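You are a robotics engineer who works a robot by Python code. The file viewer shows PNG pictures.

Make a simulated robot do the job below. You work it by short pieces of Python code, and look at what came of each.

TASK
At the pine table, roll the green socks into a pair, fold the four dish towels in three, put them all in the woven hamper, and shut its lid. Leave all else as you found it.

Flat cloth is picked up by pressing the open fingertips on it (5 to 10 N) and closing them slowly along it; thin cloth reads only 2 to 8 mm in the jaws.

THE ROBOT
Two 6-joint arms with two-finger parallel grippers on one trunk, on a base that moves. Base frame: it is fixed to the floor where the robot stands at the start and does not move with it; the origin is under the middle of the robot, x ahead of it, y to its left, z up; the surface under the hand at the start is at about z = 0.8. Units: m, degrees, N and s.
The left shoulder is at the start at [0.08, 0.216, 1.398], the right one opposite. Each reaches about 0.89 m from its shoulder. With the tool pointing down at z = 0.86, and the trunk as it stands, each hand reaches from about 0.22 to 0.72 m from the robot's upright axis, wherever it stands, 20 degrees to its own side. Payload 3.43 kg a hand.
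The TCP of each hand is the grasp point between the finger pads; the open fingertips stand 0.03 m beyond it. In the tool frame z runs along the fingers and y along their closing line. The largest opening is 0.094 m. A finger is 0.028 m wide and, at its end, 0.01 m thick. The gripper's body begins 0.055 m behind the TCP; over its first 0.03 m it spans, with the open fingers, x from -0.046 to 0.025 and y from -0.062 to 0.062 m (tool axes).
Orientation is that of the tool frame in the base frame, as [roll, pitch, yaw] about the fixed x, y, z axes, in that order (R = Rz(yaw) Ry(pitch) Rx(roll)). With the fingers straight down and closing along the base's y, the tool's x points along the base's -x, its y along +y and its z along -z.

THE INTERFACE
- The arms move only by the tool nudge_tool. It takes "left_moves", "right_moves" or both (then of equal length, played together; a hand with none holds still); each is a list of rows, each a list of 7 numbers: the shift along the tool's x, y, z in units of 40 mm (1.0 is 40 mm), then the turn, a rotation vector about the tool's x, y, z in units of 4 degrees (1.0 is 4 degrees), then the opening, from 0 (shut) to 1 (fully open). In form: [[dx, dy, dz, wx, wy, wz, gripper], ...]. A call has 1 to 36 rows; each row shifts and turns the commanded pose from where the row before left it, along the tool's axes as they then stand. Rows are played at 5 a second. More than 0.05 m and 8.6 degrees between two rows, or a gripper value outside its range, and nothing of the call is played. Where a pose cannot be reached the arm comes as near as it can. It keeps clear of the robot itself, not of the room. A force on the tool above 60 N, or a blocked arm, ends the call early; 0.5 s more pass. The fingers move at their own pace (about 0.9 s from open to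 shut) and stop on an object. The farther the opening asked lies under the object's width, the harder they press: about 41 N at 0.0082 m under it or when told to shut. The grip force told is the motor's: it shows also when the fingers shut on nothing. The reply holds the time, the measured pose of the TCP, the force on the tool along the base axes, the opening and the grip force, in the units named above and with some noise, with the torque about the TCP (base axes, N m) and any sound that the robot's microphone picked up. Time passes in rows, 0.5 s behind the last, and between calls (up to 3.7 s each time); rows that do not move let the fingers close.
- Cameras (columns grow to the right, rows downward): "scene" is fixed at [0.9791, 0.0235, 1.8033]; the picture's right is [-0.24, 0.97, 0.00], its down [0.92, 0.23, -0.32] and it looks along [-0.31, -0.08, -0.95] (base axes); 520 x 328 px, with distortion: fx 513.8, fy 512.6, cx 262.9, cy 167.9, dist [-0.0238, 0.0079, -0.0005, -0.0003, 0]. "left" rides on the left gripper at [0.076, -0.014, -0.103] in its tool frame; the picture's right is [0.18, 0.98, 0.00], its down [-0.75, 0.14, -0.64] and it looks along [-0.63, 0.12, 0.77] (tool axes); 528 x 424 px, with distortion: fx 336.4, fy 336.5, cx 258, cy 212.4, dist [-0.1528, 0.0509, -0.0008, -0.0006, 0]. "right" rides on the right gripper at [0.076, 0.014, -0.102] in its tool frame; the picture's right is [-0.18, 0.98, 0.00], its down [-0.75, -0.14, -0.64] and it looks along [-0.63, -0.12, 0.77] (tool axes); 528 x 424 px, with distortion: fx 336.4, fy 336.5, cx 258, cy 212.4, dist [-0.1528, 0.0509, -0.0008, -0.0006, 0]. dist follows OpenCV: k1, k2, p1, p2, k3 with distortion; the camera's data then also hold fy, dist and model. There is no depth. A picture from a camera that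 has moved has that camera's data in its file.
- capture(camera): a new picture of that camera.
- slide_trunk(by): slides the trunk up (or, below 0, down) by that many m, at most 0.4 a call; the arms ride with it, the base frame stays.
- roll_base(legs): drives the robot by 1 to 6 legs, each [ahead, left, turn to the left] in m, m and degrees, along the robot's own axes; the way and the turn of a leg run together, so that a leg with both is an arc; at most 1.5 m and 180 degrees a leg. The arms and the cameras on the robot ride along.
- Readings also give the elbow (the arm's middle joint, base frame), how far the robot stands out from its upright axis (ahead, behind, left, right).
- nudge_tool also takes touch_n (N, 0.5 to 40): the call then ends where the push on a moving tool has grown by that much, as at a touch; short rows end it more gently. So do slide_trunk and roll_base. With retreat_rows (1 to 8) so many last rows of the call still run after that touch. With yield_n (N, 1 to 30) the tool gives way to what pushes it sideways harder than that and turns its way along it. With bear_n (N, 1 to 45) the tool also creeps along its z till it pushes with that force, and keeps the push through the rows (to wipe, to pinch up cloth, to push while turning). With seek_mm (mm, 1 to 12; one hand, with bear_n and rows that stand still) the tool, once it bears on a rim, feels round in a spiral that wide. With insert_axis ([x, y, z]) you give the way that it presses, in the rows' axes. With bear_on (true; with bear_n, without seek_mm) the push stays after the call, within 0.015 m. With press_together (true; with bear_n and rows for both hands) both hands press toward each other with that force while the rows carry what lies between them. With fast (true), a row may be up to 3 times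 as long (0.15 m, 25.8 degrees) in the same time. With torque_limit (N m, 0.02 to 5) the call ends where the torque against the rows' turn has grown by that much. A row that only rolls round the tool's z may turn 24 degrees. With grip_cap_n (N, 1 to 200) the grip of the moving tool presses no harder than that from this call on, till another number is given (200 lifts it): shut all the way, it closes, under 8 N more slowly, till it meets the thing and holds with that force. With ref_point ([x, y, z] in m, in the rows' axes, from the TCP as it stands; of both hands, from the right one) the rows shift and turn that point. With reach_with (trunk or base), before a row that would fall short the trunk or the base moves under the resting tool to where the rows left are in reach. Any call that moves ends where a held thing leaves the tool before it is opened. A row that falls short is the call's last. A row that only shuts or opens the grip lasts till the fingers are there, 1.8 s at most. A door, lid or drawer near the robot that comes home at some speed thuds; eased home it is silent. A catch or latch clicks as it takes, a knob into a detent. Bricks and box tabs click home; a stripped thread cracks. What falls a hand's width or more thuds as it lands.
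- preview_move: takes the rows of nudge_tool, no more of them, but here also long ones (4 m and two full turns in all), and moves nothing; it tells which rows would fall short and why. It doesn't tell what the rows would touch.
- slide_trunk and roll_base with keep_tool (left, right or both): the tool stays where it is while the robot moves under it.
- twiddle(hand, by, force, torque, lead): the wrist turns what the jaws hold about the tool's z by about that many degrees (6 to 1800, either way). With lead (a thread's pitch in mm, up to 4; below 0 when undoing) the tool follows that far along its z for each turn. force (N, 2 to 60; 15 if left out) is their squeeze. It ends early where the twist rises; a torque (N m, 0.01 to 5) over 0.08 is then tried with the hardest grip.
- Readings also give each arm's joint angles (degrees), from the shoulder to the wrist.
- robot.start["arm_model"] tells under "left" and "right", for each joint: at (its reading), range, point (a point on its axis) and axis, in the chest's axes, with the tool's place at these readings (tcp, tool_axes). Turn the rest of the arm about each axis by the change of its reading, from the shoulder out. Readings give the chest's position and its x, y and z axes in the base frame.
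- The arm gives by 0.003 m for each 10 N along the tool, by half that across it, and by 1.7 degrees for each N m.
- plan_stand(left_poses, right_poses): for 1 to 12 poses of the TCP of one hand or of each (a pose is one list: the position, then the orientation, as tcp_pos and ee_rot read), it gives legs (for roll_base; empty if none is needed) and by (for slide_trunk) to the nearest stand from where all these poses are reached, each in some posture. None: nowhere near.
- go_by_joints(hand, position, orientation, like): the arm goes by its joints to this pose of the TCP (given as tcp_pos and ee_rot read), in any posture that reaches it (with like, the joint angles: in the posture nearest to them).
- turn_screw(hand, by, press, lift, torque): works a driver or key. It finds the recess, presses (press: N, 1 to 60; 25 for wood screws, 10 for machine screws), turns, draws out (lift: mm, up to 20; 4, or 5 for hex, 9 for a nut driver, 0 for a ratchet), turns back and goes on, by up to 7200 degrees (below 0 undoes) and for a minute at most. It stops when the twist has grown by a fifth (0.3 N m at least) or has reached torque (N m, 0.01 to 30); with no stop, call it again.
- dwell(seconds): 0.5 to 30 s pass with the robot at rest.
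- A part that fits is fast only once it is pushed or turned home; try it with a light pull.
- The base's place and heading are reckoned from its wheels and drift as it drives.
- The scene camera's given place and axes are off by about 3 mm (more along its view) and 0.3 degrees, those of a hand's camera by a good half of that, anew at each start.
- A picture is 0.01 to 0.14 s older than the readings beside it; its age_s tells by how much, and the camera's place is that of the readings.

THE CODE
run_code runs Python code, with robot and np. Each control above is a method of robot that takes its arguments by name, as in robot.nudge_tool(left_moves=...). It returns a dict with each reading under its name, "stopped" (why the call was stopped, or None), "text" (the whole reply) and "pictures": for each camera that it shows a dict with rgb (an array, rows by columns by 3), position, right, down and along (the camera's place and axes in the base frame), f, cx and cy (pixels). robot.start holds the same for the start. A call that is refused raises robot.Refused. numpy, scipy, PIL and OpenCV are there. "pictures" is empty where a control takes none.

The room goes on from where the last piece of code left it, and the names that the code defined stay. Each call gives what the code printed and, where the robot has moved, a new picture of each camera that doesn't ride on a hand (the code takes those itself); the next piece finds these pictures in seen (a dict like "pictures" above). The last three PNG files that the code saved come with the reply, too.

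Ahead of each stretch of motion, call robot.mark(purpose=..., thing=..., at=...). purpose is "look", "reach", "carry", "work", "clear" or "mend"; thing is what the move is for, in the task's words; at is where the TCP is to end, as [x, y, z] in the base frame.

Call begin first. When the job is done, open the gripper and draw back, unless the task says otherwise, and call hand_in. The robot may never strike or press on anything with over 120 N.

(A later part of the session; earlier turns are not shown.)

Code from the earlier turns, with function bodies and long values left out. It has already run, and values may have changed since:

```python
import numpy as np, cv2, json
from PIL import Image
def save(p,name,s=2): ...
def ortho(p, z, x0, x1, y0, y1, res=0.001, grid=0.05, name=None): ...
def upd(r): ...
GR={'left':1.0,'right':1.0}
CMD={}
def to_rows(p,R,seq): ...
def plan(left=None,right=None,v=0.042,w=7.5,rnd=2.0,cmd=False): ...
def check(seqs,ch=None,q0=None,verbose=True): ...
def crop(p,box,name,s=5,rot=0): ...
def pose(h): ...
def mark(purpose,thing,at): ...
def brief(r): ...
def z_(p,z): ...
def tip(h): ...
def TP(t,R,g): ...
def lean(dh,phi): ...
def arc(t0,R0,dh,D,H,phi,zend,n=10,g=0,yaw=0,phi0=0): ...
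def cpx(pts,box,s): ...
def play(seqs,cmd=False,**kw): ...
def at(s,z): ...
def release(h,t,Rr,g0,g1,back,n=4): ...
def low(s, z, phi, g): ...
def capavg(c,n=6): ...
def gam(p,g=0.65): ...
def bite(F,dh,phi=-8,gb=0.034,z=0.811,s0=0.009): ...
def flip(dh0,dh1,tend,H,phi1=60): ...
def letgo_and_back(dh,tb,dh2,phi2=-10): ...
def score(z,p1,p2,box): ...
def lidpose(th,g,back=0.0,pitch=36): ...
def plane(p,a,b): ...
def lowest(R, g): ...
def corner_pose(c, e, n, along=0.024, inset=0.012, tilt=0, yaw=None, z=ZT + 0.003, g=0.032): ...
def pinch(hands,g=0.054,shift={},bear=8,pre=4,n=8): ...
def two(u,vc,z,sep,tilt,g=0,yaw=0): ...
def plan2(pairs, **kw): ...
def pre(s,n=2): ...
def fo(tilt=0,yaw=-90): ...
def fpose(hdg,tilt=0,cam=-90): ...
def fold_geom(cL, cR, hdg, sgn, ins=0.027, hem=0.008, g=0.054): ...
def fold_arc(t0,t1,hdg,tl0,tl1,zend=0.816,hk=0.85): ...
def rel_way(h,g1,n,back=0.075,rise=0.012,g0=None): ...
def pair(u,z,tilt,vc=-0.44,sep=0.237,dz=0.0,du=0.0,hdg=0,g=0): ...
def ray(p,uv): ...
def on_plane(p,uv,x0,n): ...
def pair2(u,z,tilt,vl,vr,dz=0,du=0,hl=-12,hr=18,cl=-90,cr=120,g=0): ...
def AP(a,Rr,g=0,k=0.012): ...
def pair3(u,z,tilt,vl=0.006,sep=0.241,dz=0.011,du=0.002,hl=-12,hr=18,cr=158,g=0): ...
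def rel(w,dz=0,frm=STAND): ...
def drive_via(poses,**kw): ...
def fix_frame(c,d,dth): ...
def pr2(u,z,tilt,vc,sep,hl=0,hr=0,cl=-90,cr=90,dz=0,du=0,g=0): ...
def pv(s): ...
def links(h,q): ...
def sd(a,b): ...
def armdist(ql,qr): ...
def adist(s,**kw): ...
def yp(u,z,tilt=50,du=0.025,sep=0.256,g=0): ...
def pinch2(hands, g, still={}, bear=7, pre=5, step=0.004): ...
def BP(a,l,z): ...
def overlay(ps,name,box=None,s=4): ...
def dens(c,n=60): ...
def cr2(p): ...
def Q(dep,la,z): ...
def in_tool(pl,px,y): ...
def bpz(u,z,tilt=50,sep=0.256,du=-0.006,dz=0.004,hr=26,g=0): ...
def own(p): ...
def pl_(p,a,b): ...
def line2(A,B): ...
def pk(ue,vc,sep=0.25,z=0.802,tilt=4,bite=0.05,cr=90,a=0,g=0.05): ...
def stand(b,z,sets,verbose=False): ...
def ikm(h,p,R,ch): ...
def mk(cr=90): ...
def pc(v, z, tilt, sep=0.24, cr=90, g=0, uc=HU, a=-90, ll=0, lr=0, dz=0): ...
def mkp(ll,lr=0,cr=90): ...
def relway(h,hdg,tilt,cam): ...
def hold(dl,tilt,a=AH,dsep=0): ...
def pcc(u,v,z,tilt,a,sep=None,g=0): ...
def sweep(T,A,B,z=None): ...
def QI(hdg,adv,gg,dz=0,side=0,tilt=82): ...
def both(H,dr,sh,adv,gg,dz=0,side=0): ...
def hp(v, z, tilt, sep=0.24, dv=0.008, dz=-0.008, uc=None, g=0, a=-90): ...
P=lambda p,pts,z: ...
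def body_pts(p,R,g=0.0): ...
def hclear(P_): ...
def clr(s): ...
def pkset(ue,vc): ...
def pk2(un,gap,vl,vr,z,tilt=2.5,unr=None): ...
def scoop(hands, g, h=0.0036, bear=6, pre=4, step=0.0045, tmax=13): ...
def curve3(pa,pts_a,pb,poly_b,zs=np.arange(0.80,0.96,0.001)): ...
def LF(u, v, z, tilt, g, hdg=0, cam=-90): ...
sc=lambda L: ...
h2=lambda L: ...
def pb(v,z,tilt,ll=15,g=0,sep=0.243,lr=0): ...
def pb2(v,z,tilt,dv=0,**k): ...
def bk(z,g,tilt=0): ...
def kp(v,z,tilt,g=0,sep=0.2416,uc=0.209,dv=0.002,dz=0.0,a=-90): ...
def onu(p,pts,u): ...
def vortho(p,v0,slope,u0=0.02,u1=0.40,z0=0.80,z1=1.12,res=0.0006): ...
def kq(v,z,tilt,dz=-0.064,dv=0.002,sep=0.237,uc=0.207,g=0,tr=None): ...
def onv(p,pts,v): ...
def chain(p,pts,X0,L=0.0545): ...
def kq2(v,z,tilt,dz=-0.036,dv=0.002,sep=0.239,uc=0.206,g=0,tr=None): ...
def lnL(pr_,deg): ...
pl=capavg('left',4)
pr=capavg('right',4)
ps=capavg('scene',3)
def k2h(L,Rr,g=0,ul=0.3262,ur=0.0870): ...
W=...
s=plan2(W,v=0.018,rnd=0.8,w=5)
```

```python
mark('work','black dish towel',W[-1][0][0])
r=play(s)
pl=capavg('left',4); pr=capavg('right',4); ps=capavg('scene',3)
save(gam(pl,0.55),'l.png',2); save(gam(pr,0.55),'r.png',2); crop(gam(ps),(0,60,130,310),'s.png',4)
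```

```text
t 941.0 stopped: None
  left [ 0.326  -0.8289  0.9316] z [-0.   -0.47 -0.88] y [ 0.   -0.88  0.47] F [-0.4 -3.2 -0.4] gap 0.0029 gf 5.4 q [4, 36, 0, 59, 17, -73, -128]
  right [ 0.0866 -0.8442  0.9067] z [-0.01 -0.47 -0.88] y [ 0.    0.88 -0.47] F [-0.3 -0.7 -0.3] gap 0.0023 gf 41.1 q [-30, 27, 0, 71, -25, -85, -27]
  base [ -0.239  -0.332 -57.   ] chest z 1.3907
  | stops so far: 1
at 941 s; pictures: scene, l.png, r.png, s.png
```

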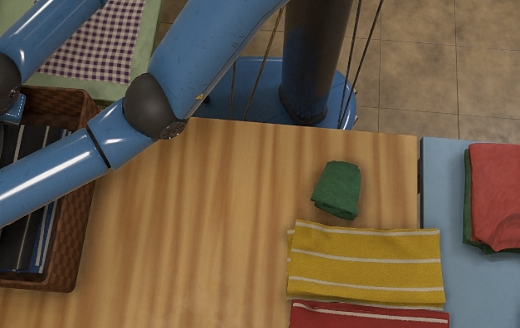

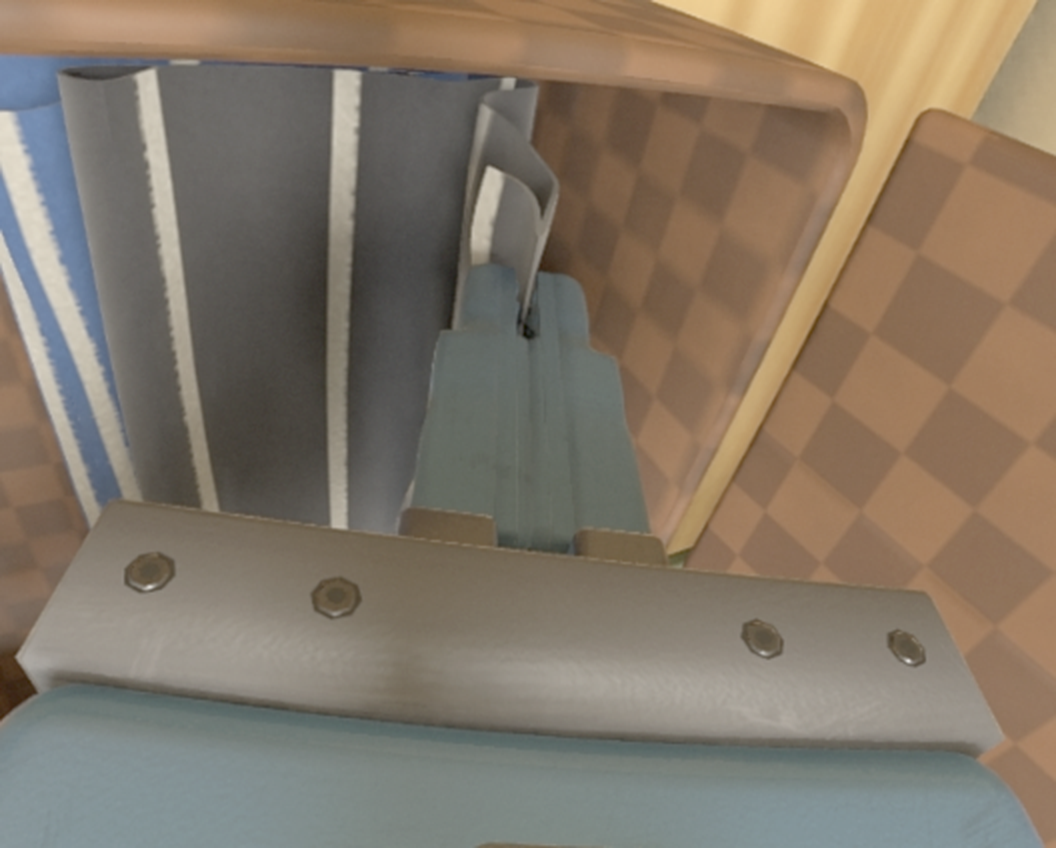

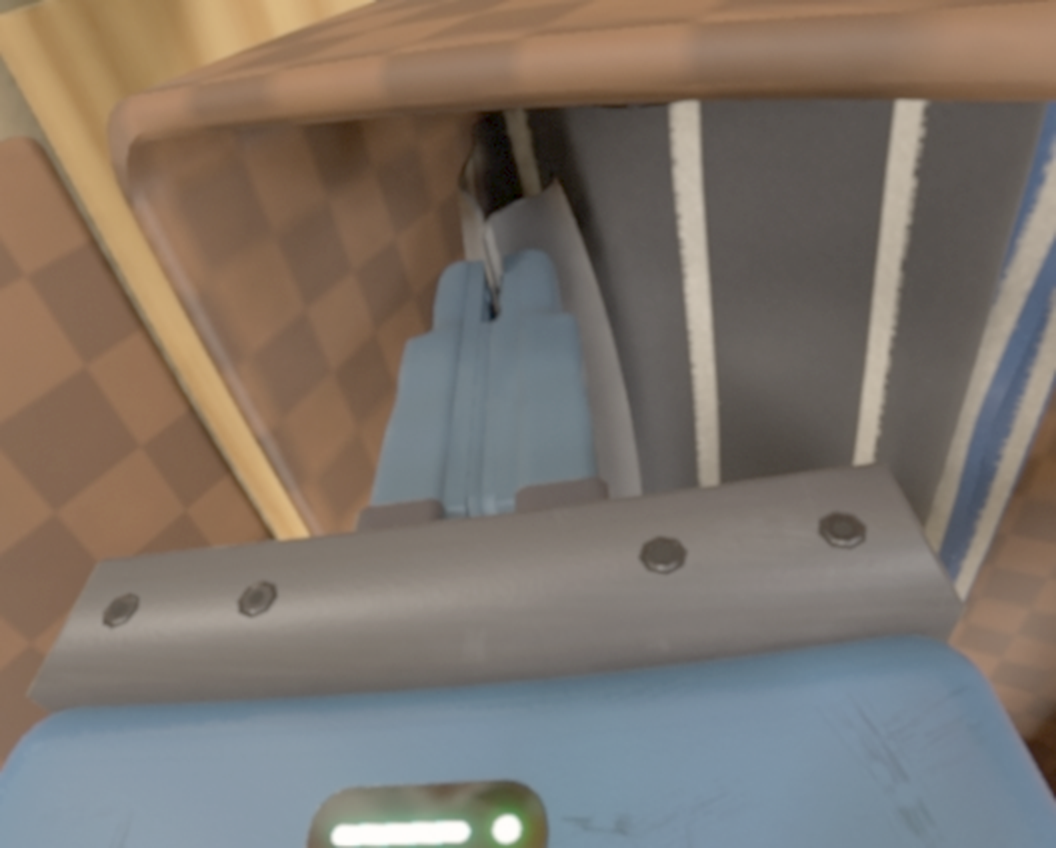

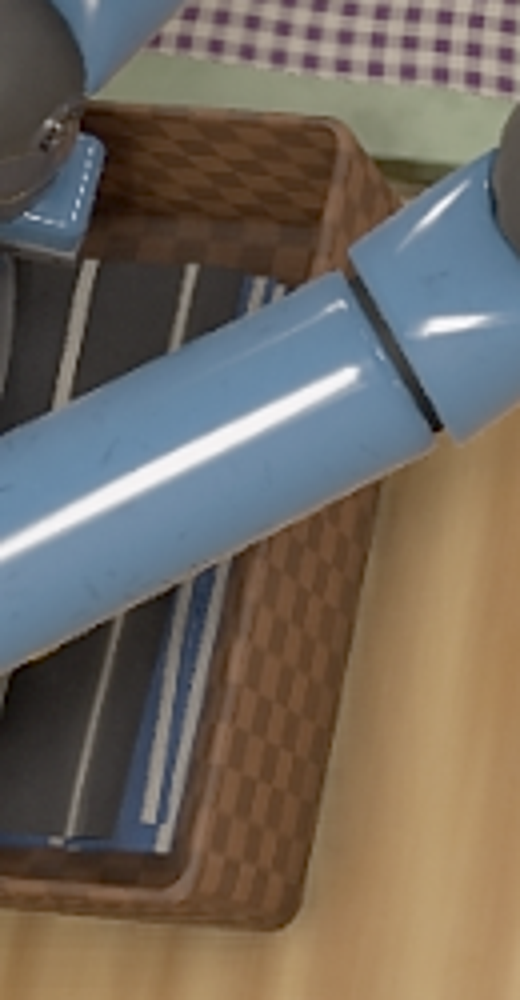

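```python
print('L',P(pl,[(60,72),(147,70),(347,70),(508,82),(538,85)],0.82))
print('R',P(pr,[(517,115),(684,102),(910,100),(1048,110),(480,118)],0.82))
print(onu(pl,[(485,98),(558,180),(493,168),(543,225)],0.356))
print(onu(pr,[(557,180),(487,222),(462,175)],0.060))
print(tip('left'),tip('right'))
```

```text
L [array([ 0.352, -0.756,  0.82 ]), array([ 0.353, -0.775,  0.82 ]), array([ 0.354, -0.827,  0.82 ]), array([ 0.354, -0.879,  0.82 ]), array([ 0.354, -0.891,  0.82 ])]
R [array([ 0.061, -0.884,  0.82 ]), array([ 0.059, -0.836,  0.82 ]), array([ 0.059, -0.784,  0.82 ]), array([ 0.061, -0.757,  0.82 ]), array([ 0.061, -0.897,  0.82 ])]
[[ 0.356 -0.857  0.848]
 [ 0.356 -0.847  0.905]
 [ 0.356 -0.835  0.898]
 [ 0.356 -0.831  0.925]]
[[ 0.06  -0.848  0.87 ]
 [ 0.06  -0.853  0.891]
 [ 0.06  -0.873  0.867]]
[ 0.326  -0.843   0.9051] [ 0.0865 -0.8583  0.8802]
at 941 s; pictures: none, as the robot has not moved
```

```python
W=[k2h((-0.814,0.878,18),(-0.845,0.864,20)),k2h((-0.800,0.845,10),(-0.838,0.842,13)),k2h((-0.799,0.822,7),(-0.838,0.822,10))]
s=plan2(W,v=0.014,rnd=0.8,w=4); check(s); print(clr(s),min(adist(s)))
mark('work','black dish towel',W[-1][0][0])
r=play(s)
print(tip('left'),tip('right'))
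ps=capavg('scene',3); pl=capavg('left',3); pr=capavg('right',3)
save(gam(pl,0.55),'l.png',2); save(gam(pr,0.55),'r.png',2); crop(gam(ps),(0,60,130,310),'s.png',4)
```

```text
left 8 rows; worst err 0.0000 at 1 qmin [   2.   37.    0.   20.    4.  -77. -128.] qmax [   4.   51.    0.   58.   16.  -66. -126.] end [   2.   51.    0.   20.    4.  -66. -126.]
right 8 rows; worst err 0.0000 at 5 qmin [-30.  27.   0.  56. -23. -86. -31.] qmax [-26.  32.   0.  70.  -9. -83. -27.] end [-26.  32.   0.  56.  -9. -83. -31.]
{'left': 0.026, 'right': 0.014} 0.204
t 943.4 stopped: None
  left [ 0.3267 -0.7954  0.8524] z [ 0.   -0.12 -0.99] y [-0.01 -0.99  0.12] F [-1.1 -1.8  1.2] gap 0.0029 gf 5.2 q [2, 51, 0, 21, 4, -66, -126]
  right [ 0.087  -0.832   0.8517] z [ 0.   -0.17 -0.98] y [ 0.    0.98 -0.17] F [-0.9  0.1 -0.1] gap 0.0023 gf 41.4 q [-26, 32, 0, 56, -8, -83, -31]
  base [ -0.239  -0.332 -57.   ] chest z 1.3908
  | stops so far: 1
[ 0.3268 -0.7992  0.8226] [ 0.0871 -0.8372  0.8222]
at 944 s; pictures: scene, l.png, r.png, s.png
```

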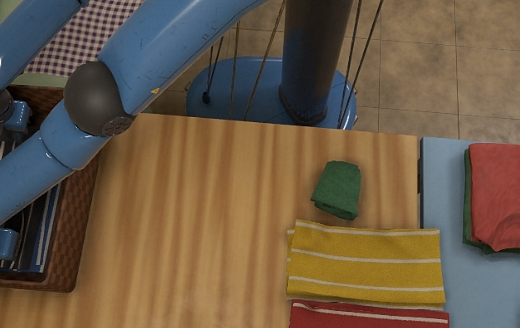

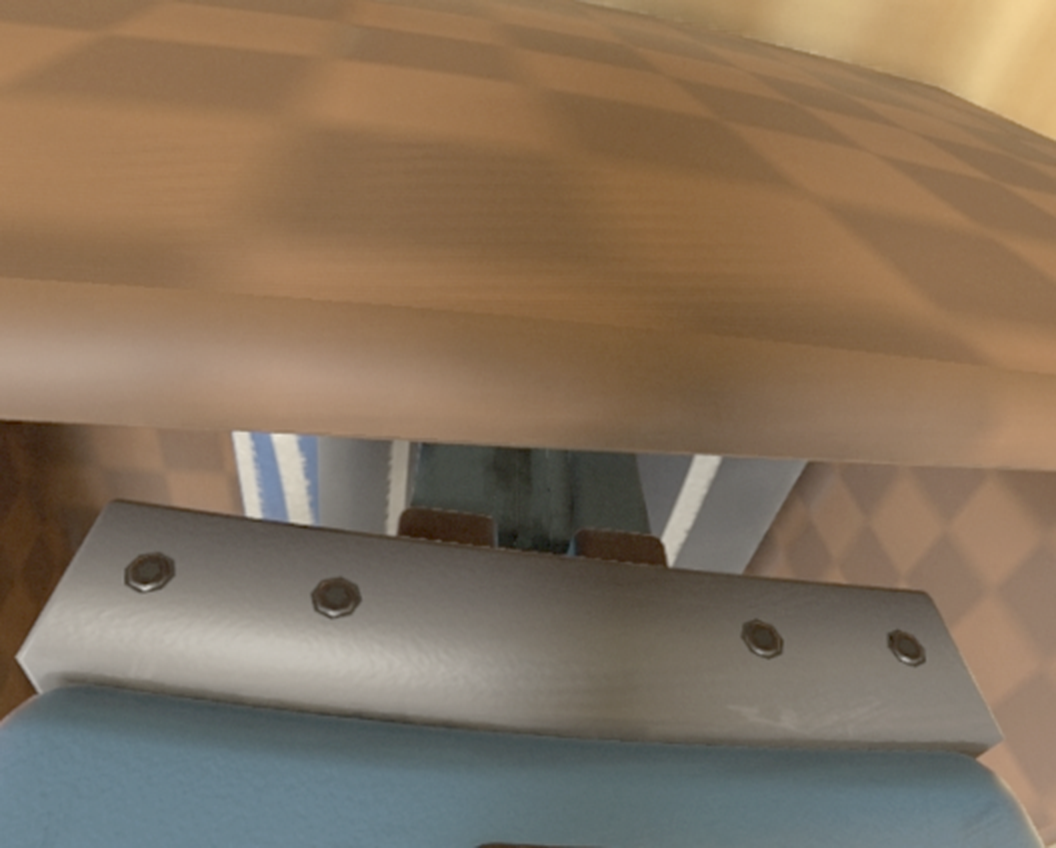

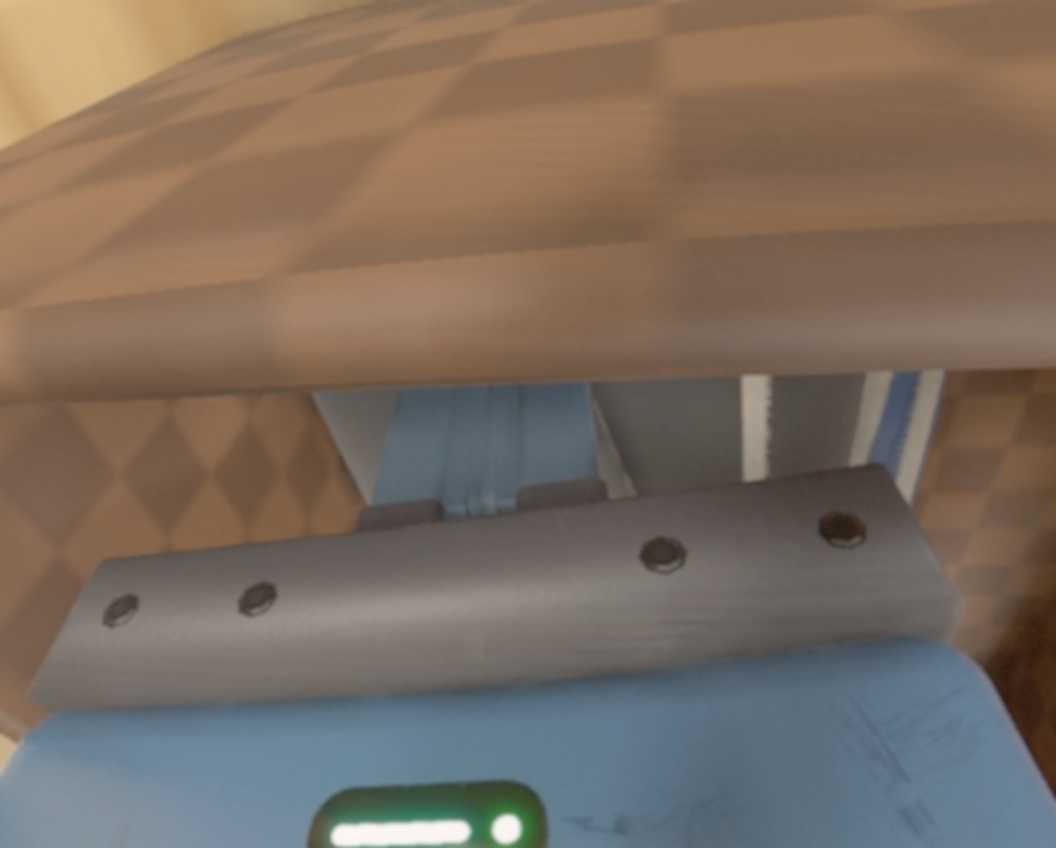

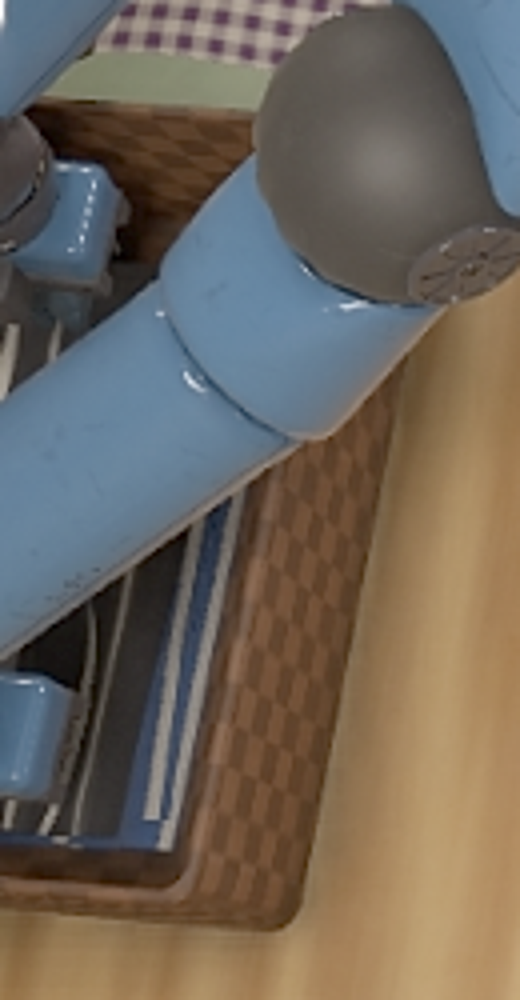

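```python
crop(gam(ps,0.55),(0,115,45,170),'s0.png',14)
def unpinch(hands,g1=0.04,bear=3,pre=4,step=0.006,dz=-0.004):
    mv={}
    for h in hands:
        p,Rm=pose(h); k=-1 if Rm[2,1]>0 else 1      # side of the lower finger
        e=k*Rm[:,1]; eh=e*[1,1,0]; eh/=np.linalg.norm(eh); t0=p+0.03*Rm[:,2]+[0,0,dz]
        seq=[TP(t0,Rm,0)]*pre
        for g in list(np.arange(0.012,g1,step))+[g1]*3:
            seq.append(TP(t0+eh*(g-0.003)-e*(g-0.003)/2,Rm,g/0.094))
        mv[h+'_moves']=to_rows(p,Rm,seq)
    r=upd(robot.nudge_tool(**mv,bear_n=bear))
    for h in hands: GR[h]=g1/0.094; CMD.pop(h,None)
    brief(r); return r
mark('work','black dish towel',[0.327,-0.777,0.848])
r=unpinch(['left','right'],0.04,bear=3,pre=5)
print(tip('left'),tip('right'))
ps=capavg('scene',3); pr=capavg('right',3)
save(gam(pr,0.55),'r.png',2); crop(gam(ps),(0,60,130,310),'s.png',4)
```

```text
t 946.6 stopped: None
  left [ 0.3262 -0.7763  0.848 ] z [ 0.   -0.12 -0.99] y [-0.01 -0.99  0.12] F [-0.5 -1.7  2.9] gap 0.0397 gf 0.1 q [3, 43, 0, 35, 4, -72, -127]
  right [ 0.0867 -0.8143  0.8483] z [ 0.   -0.17 -0.99] y [ 0.    0.99 -0.17] F [-1.5 -2.5  3. ] gap 0.0394 gf 0.1 q [-27, 30, 0, 58, -8, -84, -29]
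  base [ -0.239  -0.332 -57.   ] chest z 1.3908
  | stops so far: 1
[ 0.3262 -0.7799  0.8182] [ 0.0868 -0.8193  0.8187]
at 947 s; pictures: scene, s0.png, r.png, s.png
```

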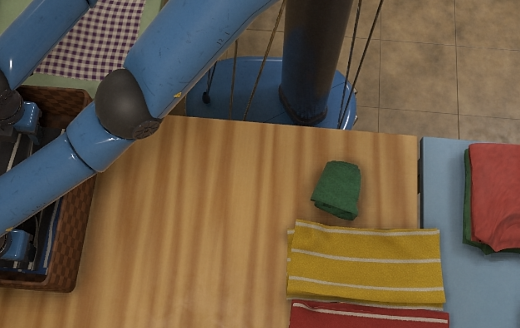

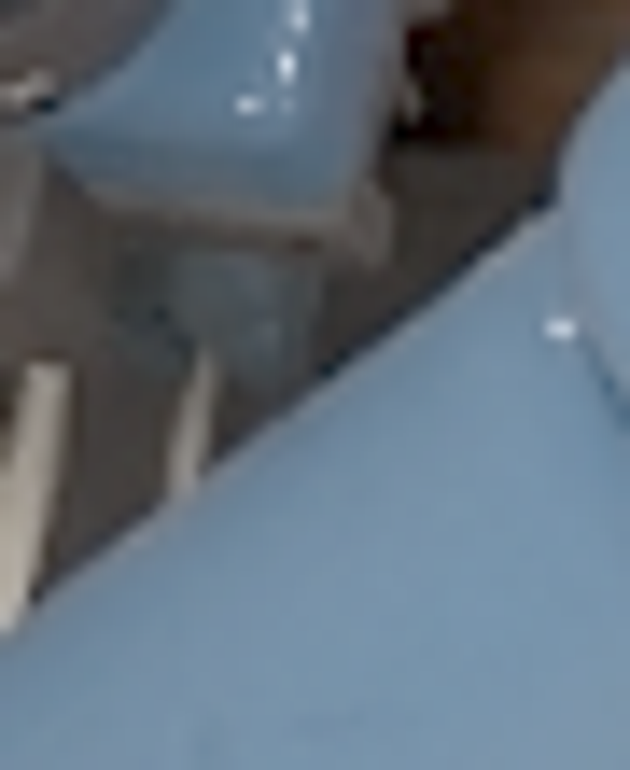

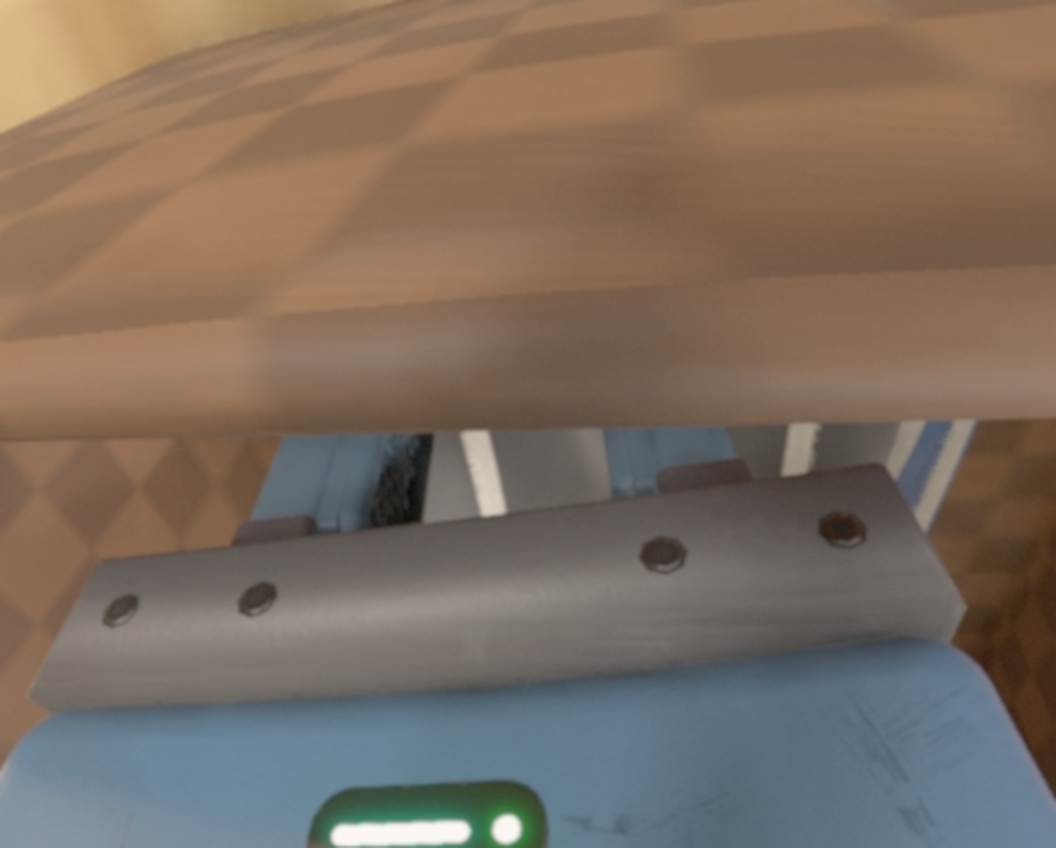

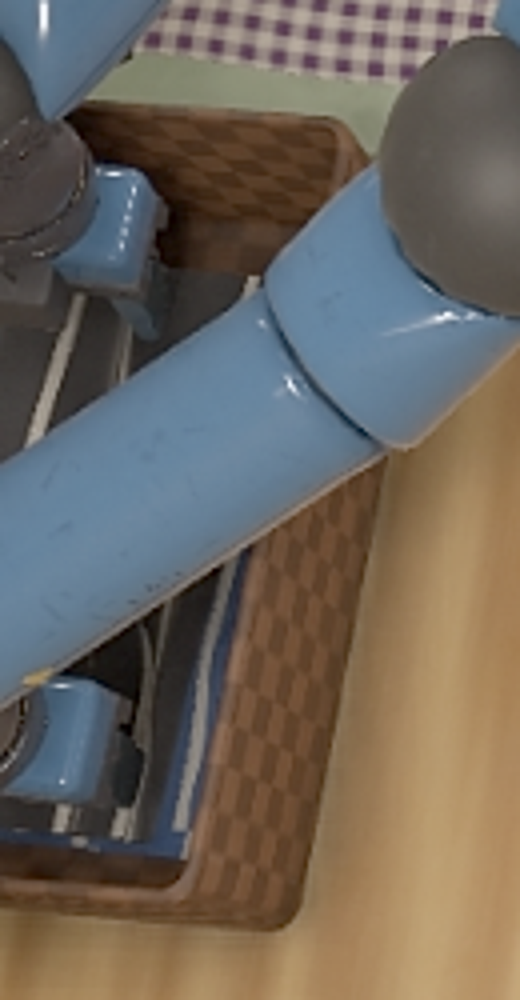

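```python
W=[k2h((-0.780,0.86,8),(-0.818,0.86,10),g=0.43),k2h((-0.785,0.99,16),(-0.80,0.99,18),g=0.43)]
s=plan2(W,v=0.03,rnd=1.0); check(s); print(clr(s),min(adist(s)))
mark('clear','black dish towel',W[-1][0][0])
r=play(s)
pl=capavg('left',4); pr=capavg('right',4); ps=capavg('scene',3)
save(gam(pl,0.55),'l.png',2); save(gam(pr,0.55),'r.png',2); crop(gam(ps),(0,60,130,310),'s.png',4)
```

```text
left 7 rows; worst err 0.0000 at 6 qmin [   3.   37.    0.   40.    4. -100. -127.] qmax [   5.   42.    0.   76.   10.  -76. -125.] end [   5.   37.    0.   76.   10. -100. -125.]
right 7 rows; worst err 0.0000 at 5 qmin [ -32.   28.    0.   61.  -17. -110.  -32.] qmax [-27.  30.   0.  89.  -8. -86. -30.] end [ -32.   29.    0.   89.  -17. -110.  -32.]
{'left': 0.026, 'right': 0.023} 0.198
t 948.5 stopped: None
  left [ 0.3258 -0.7772  1.0181] z [ 0.   -0.27 -0.96] y [ 0.   -0.96  0.27] F [ 0.3 -2.1 -1. ] gap 0.0397 gf 0.1 q [4, 37, 0, 76, 10, -100, -124]
  right [ 0.0868 -0.7912  1.0167] z [ 0.   -0.31 -0.95] y [-0.    0.95 -0.31] F [-1.4  0.6 -2.9] gap 0.0397 gf 0.0 q [-32, 29, 0, 89, -17, -110, -32]
  base [ -0.239  -0.332 -57.   ] chest z 1.3908
  | stops so far: 1
at 949 s; pictures: scene, l.png, r.png, s.png
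```

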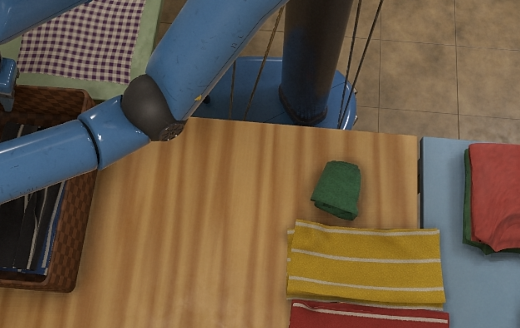

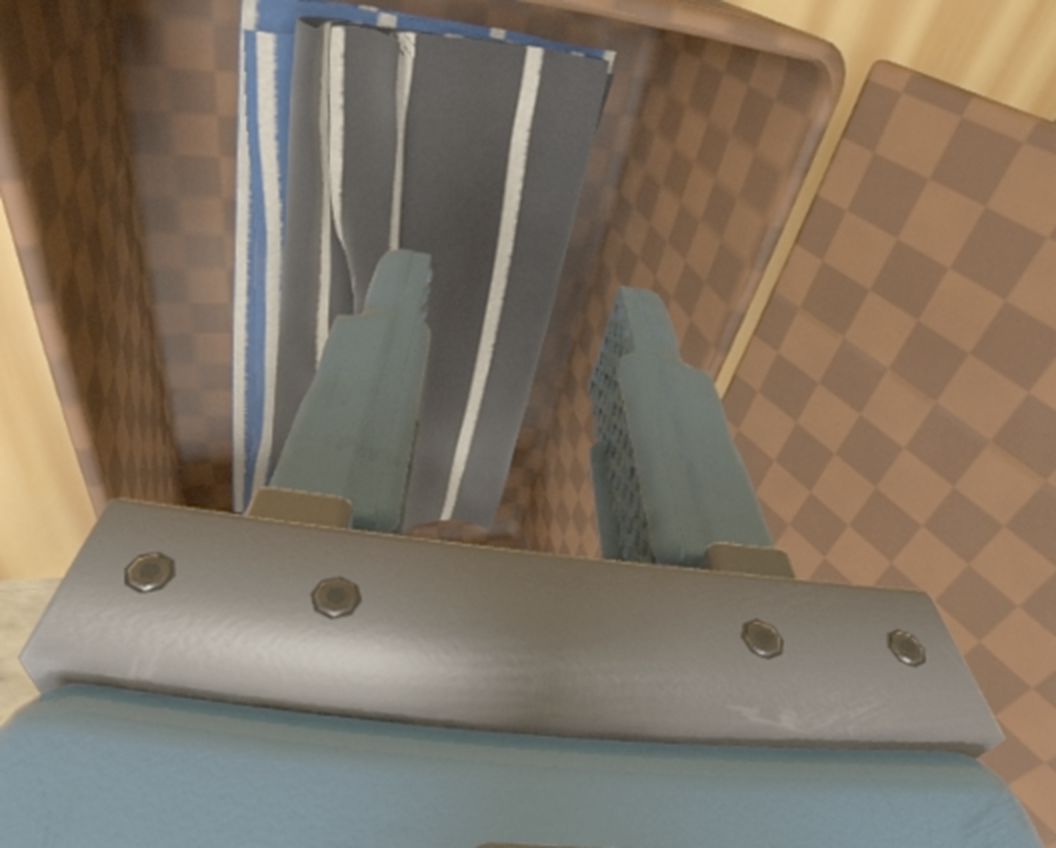

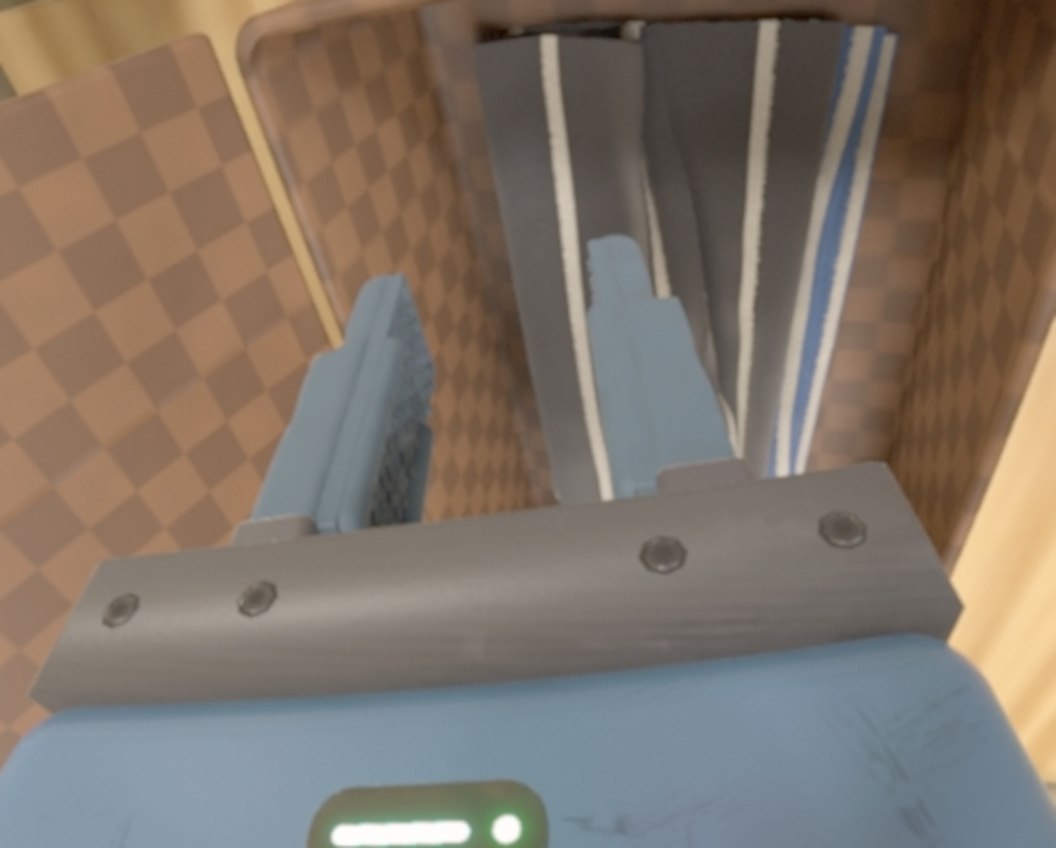

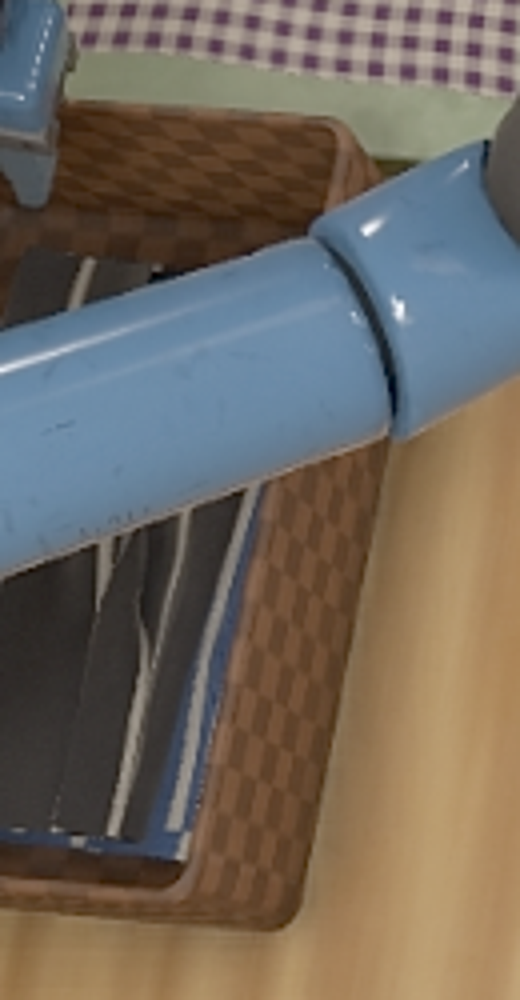

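```python
ims=[]
for p in (gam(pl,0.5),gam(pr,0.5),gam(ps,0.5)):
    ortho(p,0.82,0.02,0.40,-0.91,-0.66,res=0.0005,name='t.png'); ims.append(np.array(Image.open('t.png')))
Image.fromarray(np.hstack(ims)).save('a.png')
crop(gam(pr,0.5),(220,0,460,250),'r.png',4); crop(gam(pl,0.5),(100,0,330,230),'l.png',4)
```

```text
at 949 s; pictures: a.png, r.png, l.png
```

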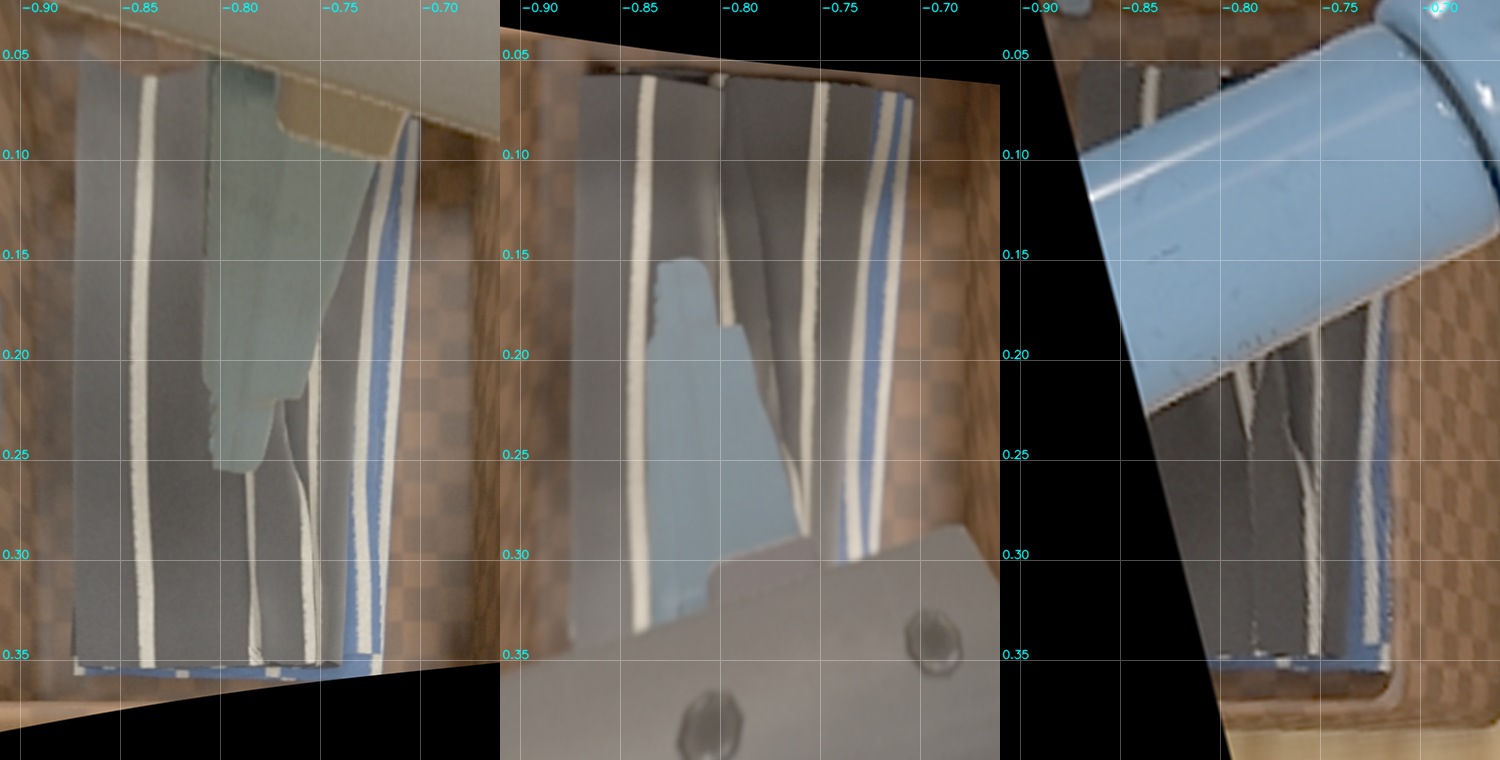

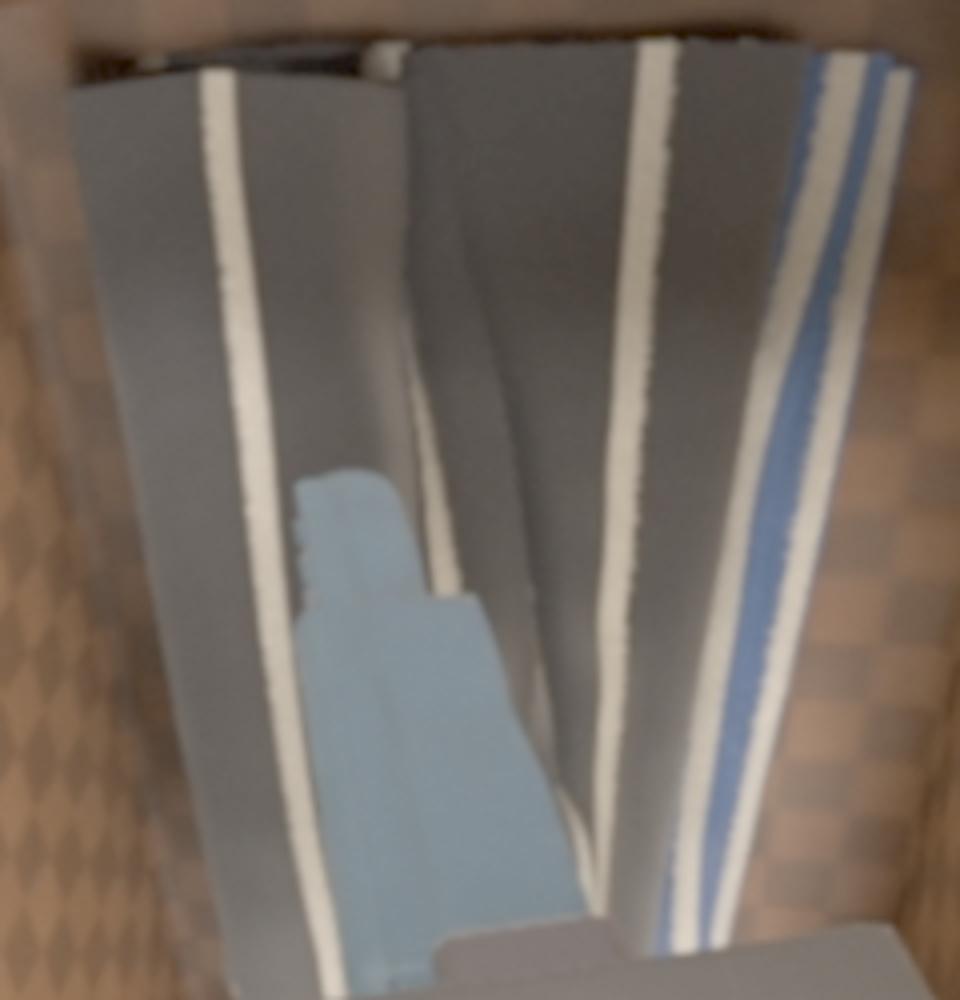

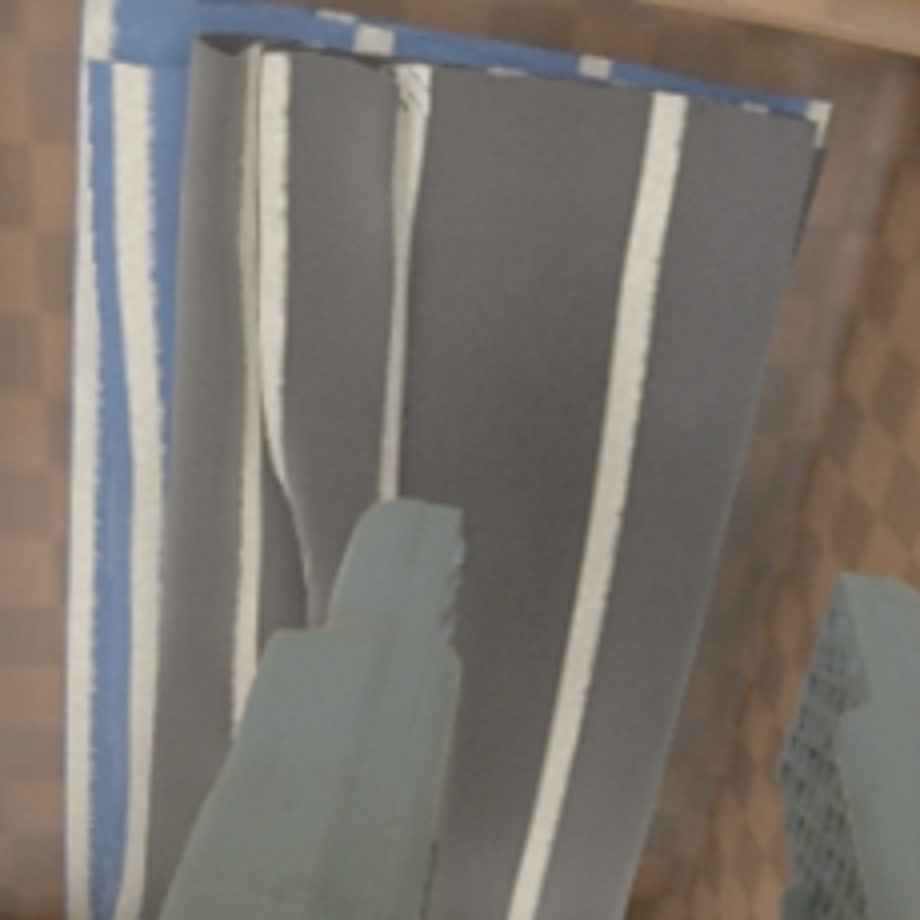

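```python
g=0.033
Rm=fpose(-90,4,-90)
W=[TP([0.320,-0.765,0.88],Rm,g/0.094),TP([0.320,-0.7625,0.8225],Rm,g/0.094)]
s=plan(left=W,v=0.03); check(s); print(clr(s),min(adist(s)))
mark('mend','black dish towel',W[-1][0])
r=play(s)
pr=capavg('right',4); ps=capavg('scene',3)
crop(gam(pr,0.55),(240,120,440,280),'r.png',5); crop(gam(ps,0.55),(0,220,70,290),'s.png',12)
print(tip('left'))
```

```text
left 8 rows; worst err 0.0000 at 1 qmin [   2.   37.    0.   42.    2. -100. -126.] qmax [   4.   40.    0.   75.    9.  -79. -124.] end [   2.   40.    0.   42.    2.  -79. -126.]
{'left': 0.027} 0.194
t 950.8 stopped: None
  left [ 0.3201 -0.7607  0.8533] z [-0.   -0.07 -1.  ] y [-0.   -1.    0.07] F [-0.5 -1.4  2.9] gap 0.0328 gf 0.0 q [2, 40, 0, 42, 2, -79, -126]
  right [ 0.0867 -0.7911  1.0166] z [ 0.   -0.31 -0.95] y [-0.    0.95 -0.31] F [-1.4  0.6 -2.9] gap 0.0397 gf 0.2 q [-32, 29, 0, 89, -17, -110, -32]
  base [ -0.239  -0.332 -57.   ] chest z 1.3908
  | stops so far: 1
[ 0.32   -0.7628  0.8234]
at 951 s; pictures: scene, r.png, s.png
```

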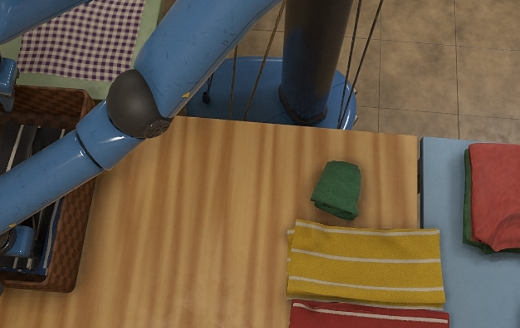

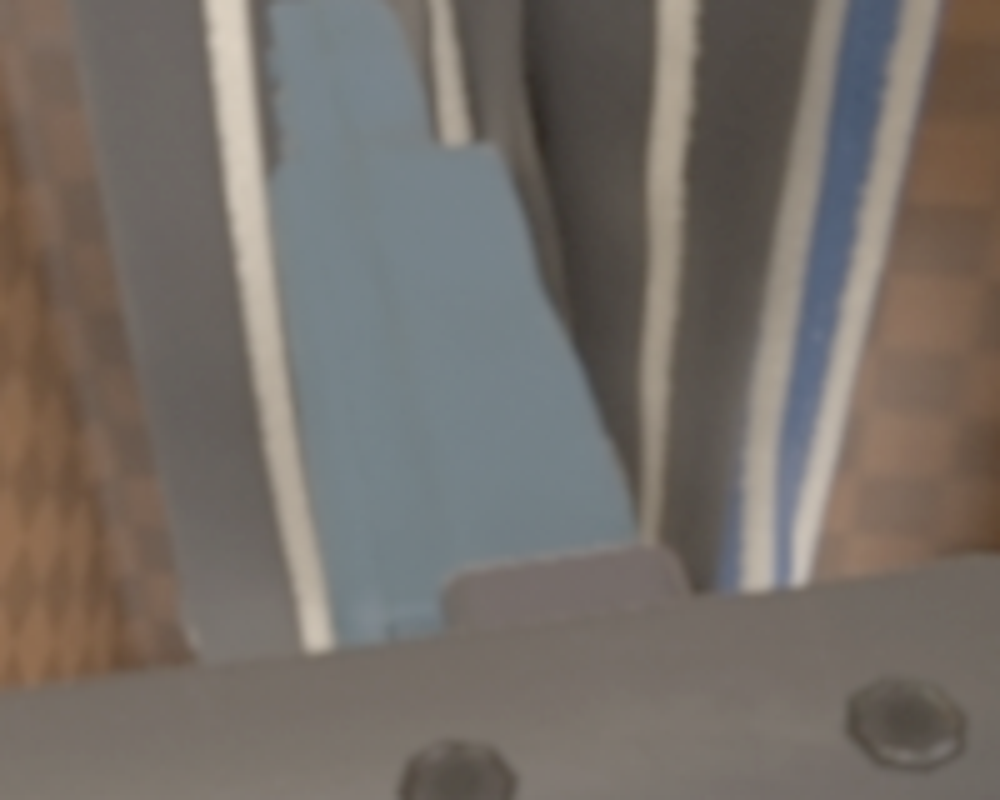

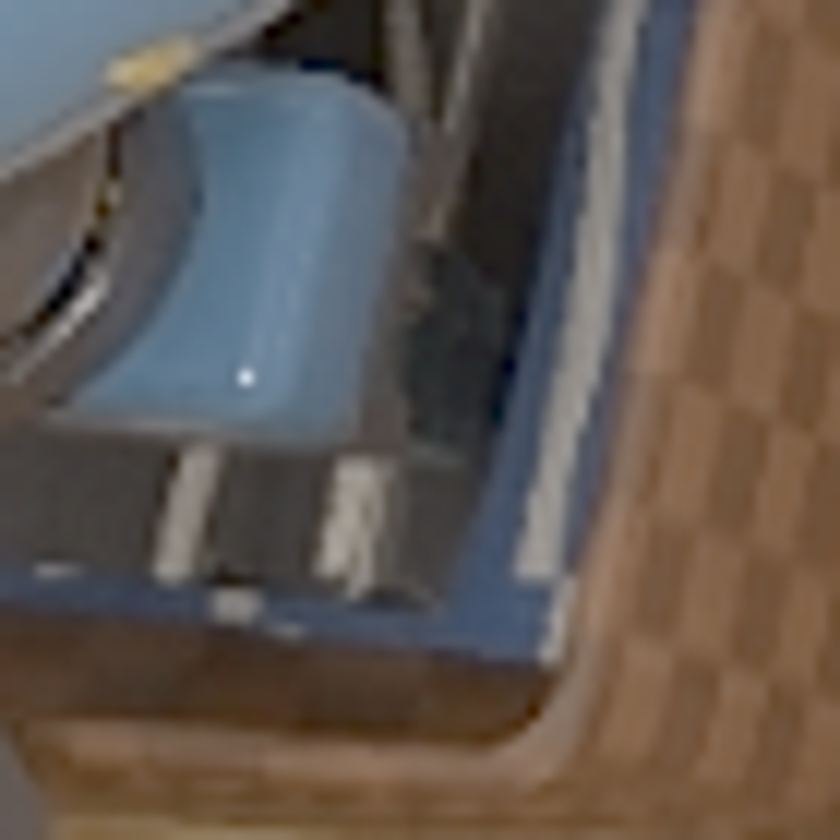

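```python
r=pinch2(['left'],0.033,still={'left':-1},bear=4.5,pre=6)
print(tip('left'))
ps=capavg('scene',3); crop(gam(ps,0.55),(0,220,70,290),'s.png',12)
```

```text
t 954.0 stopped: None
  left [ 0.3199 -0.7473  0.8447] z [-0.   -0.07 -1.  ] y [-0.   -1.    0.07] F [-1.  -3.4  5.4] gap 0.0014 gf 1.1 q [3, 38, 0, 45, 3, -80, -127]
  right [ 0.0863 -0.7909  1.0169] z [ 0.   -0.31 -0.95] y [-0.    0.95 -0.31] F [-1.4  0.6 -2.9] gap 0.0397 gf 0.1 q [-32, 29, 0, 89, -17, -110, -32]
  base [ -0.239  -0.332 -57.   ] chest z 1.3908
  | stops so far: 1
[ 0.3198 -0.7495  0.8148]
at 954 s; pictures: scene, s.png
```

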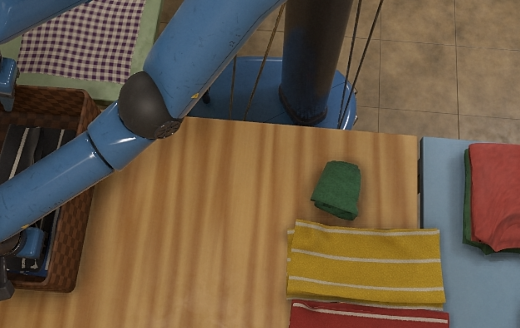

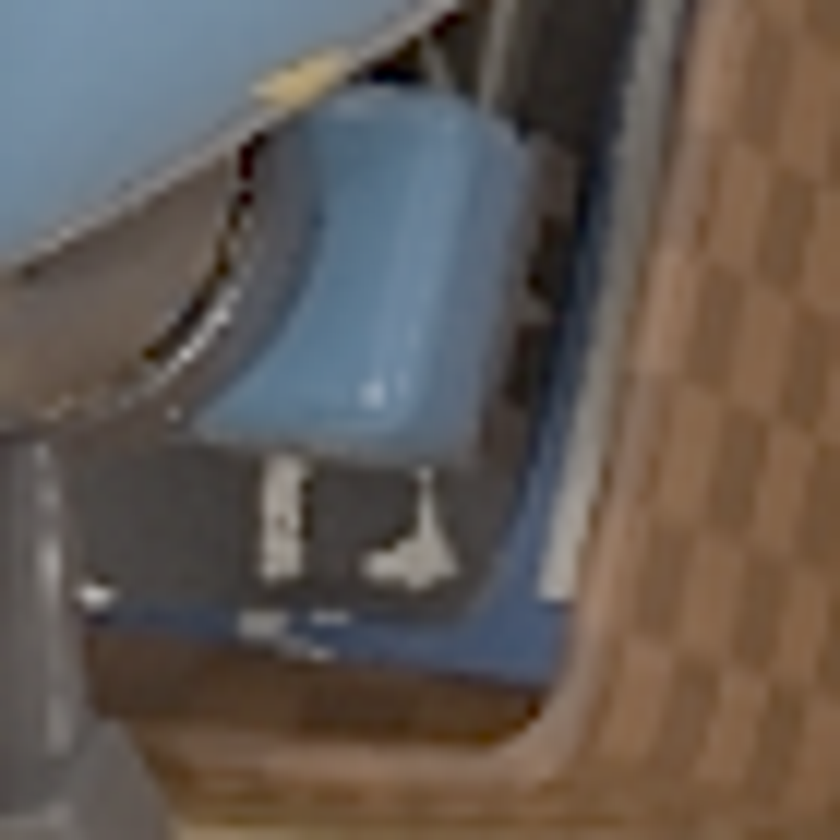

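```python
W=[TP([0.320,-0.752,0.835],fpose(-90,5,-90),0),TP([0.320,-0.768,0.88],fpose(-90,12,-90),0),TP([0.320,-0.805,0.925],fpose(-90,22,-90),0)]
s=pre(plan(left=W,v=0.02),2); check(s); print(clr(s),min(adist(s)))
mark('mend','black dish towel',W[-1][0])
r=play(s)
pl=capavg('left',4); pr=capavg('right',4); ps=capavg('scene',3)
save(gam(pl,0.55),'l.png',2); save(gam(pr,0.55),'r.png',2); crop(gam(ps),(0,60,130,310),'s.png',4)
```

```text
left 10 rows; worst err 0.0000 at 0 qmin [   3.   33.    0.   45.    3.  -87. -127.] qmax [   4.   38.    0.   69.   13.  -79. -126.] end [   4.   33.    0.   69.   13.  -85. -126.]
{'left': 0.018} 0.205
t 956.5 stopped: None
  left [ 0.3197 -0.7933  0.9514] z [ 0.   -0.37 -0.93] y [ 0.   -0.93  0.37] F [-0.6 -1.1 -1.2] gap 0.0 gf 32.0 q [4, 33, 0, 70, 13, -85, -126]
  right [ 0.0869 -0.7911  1.0167] z [ 0.   -0.31 -0.95] y [-0.    0.95 -0.31] F [-1.9  0.6 -2.7] gap 0.0397 gf 0.0 q [-32, 29, 0, 89, -17, -110, -32]
  base [ -0.239  -0.332 -57.   ] chest z 1.3908
  | stops so far: 1
at 957 s; pictures: scene, l.png, r.png, s.png
```

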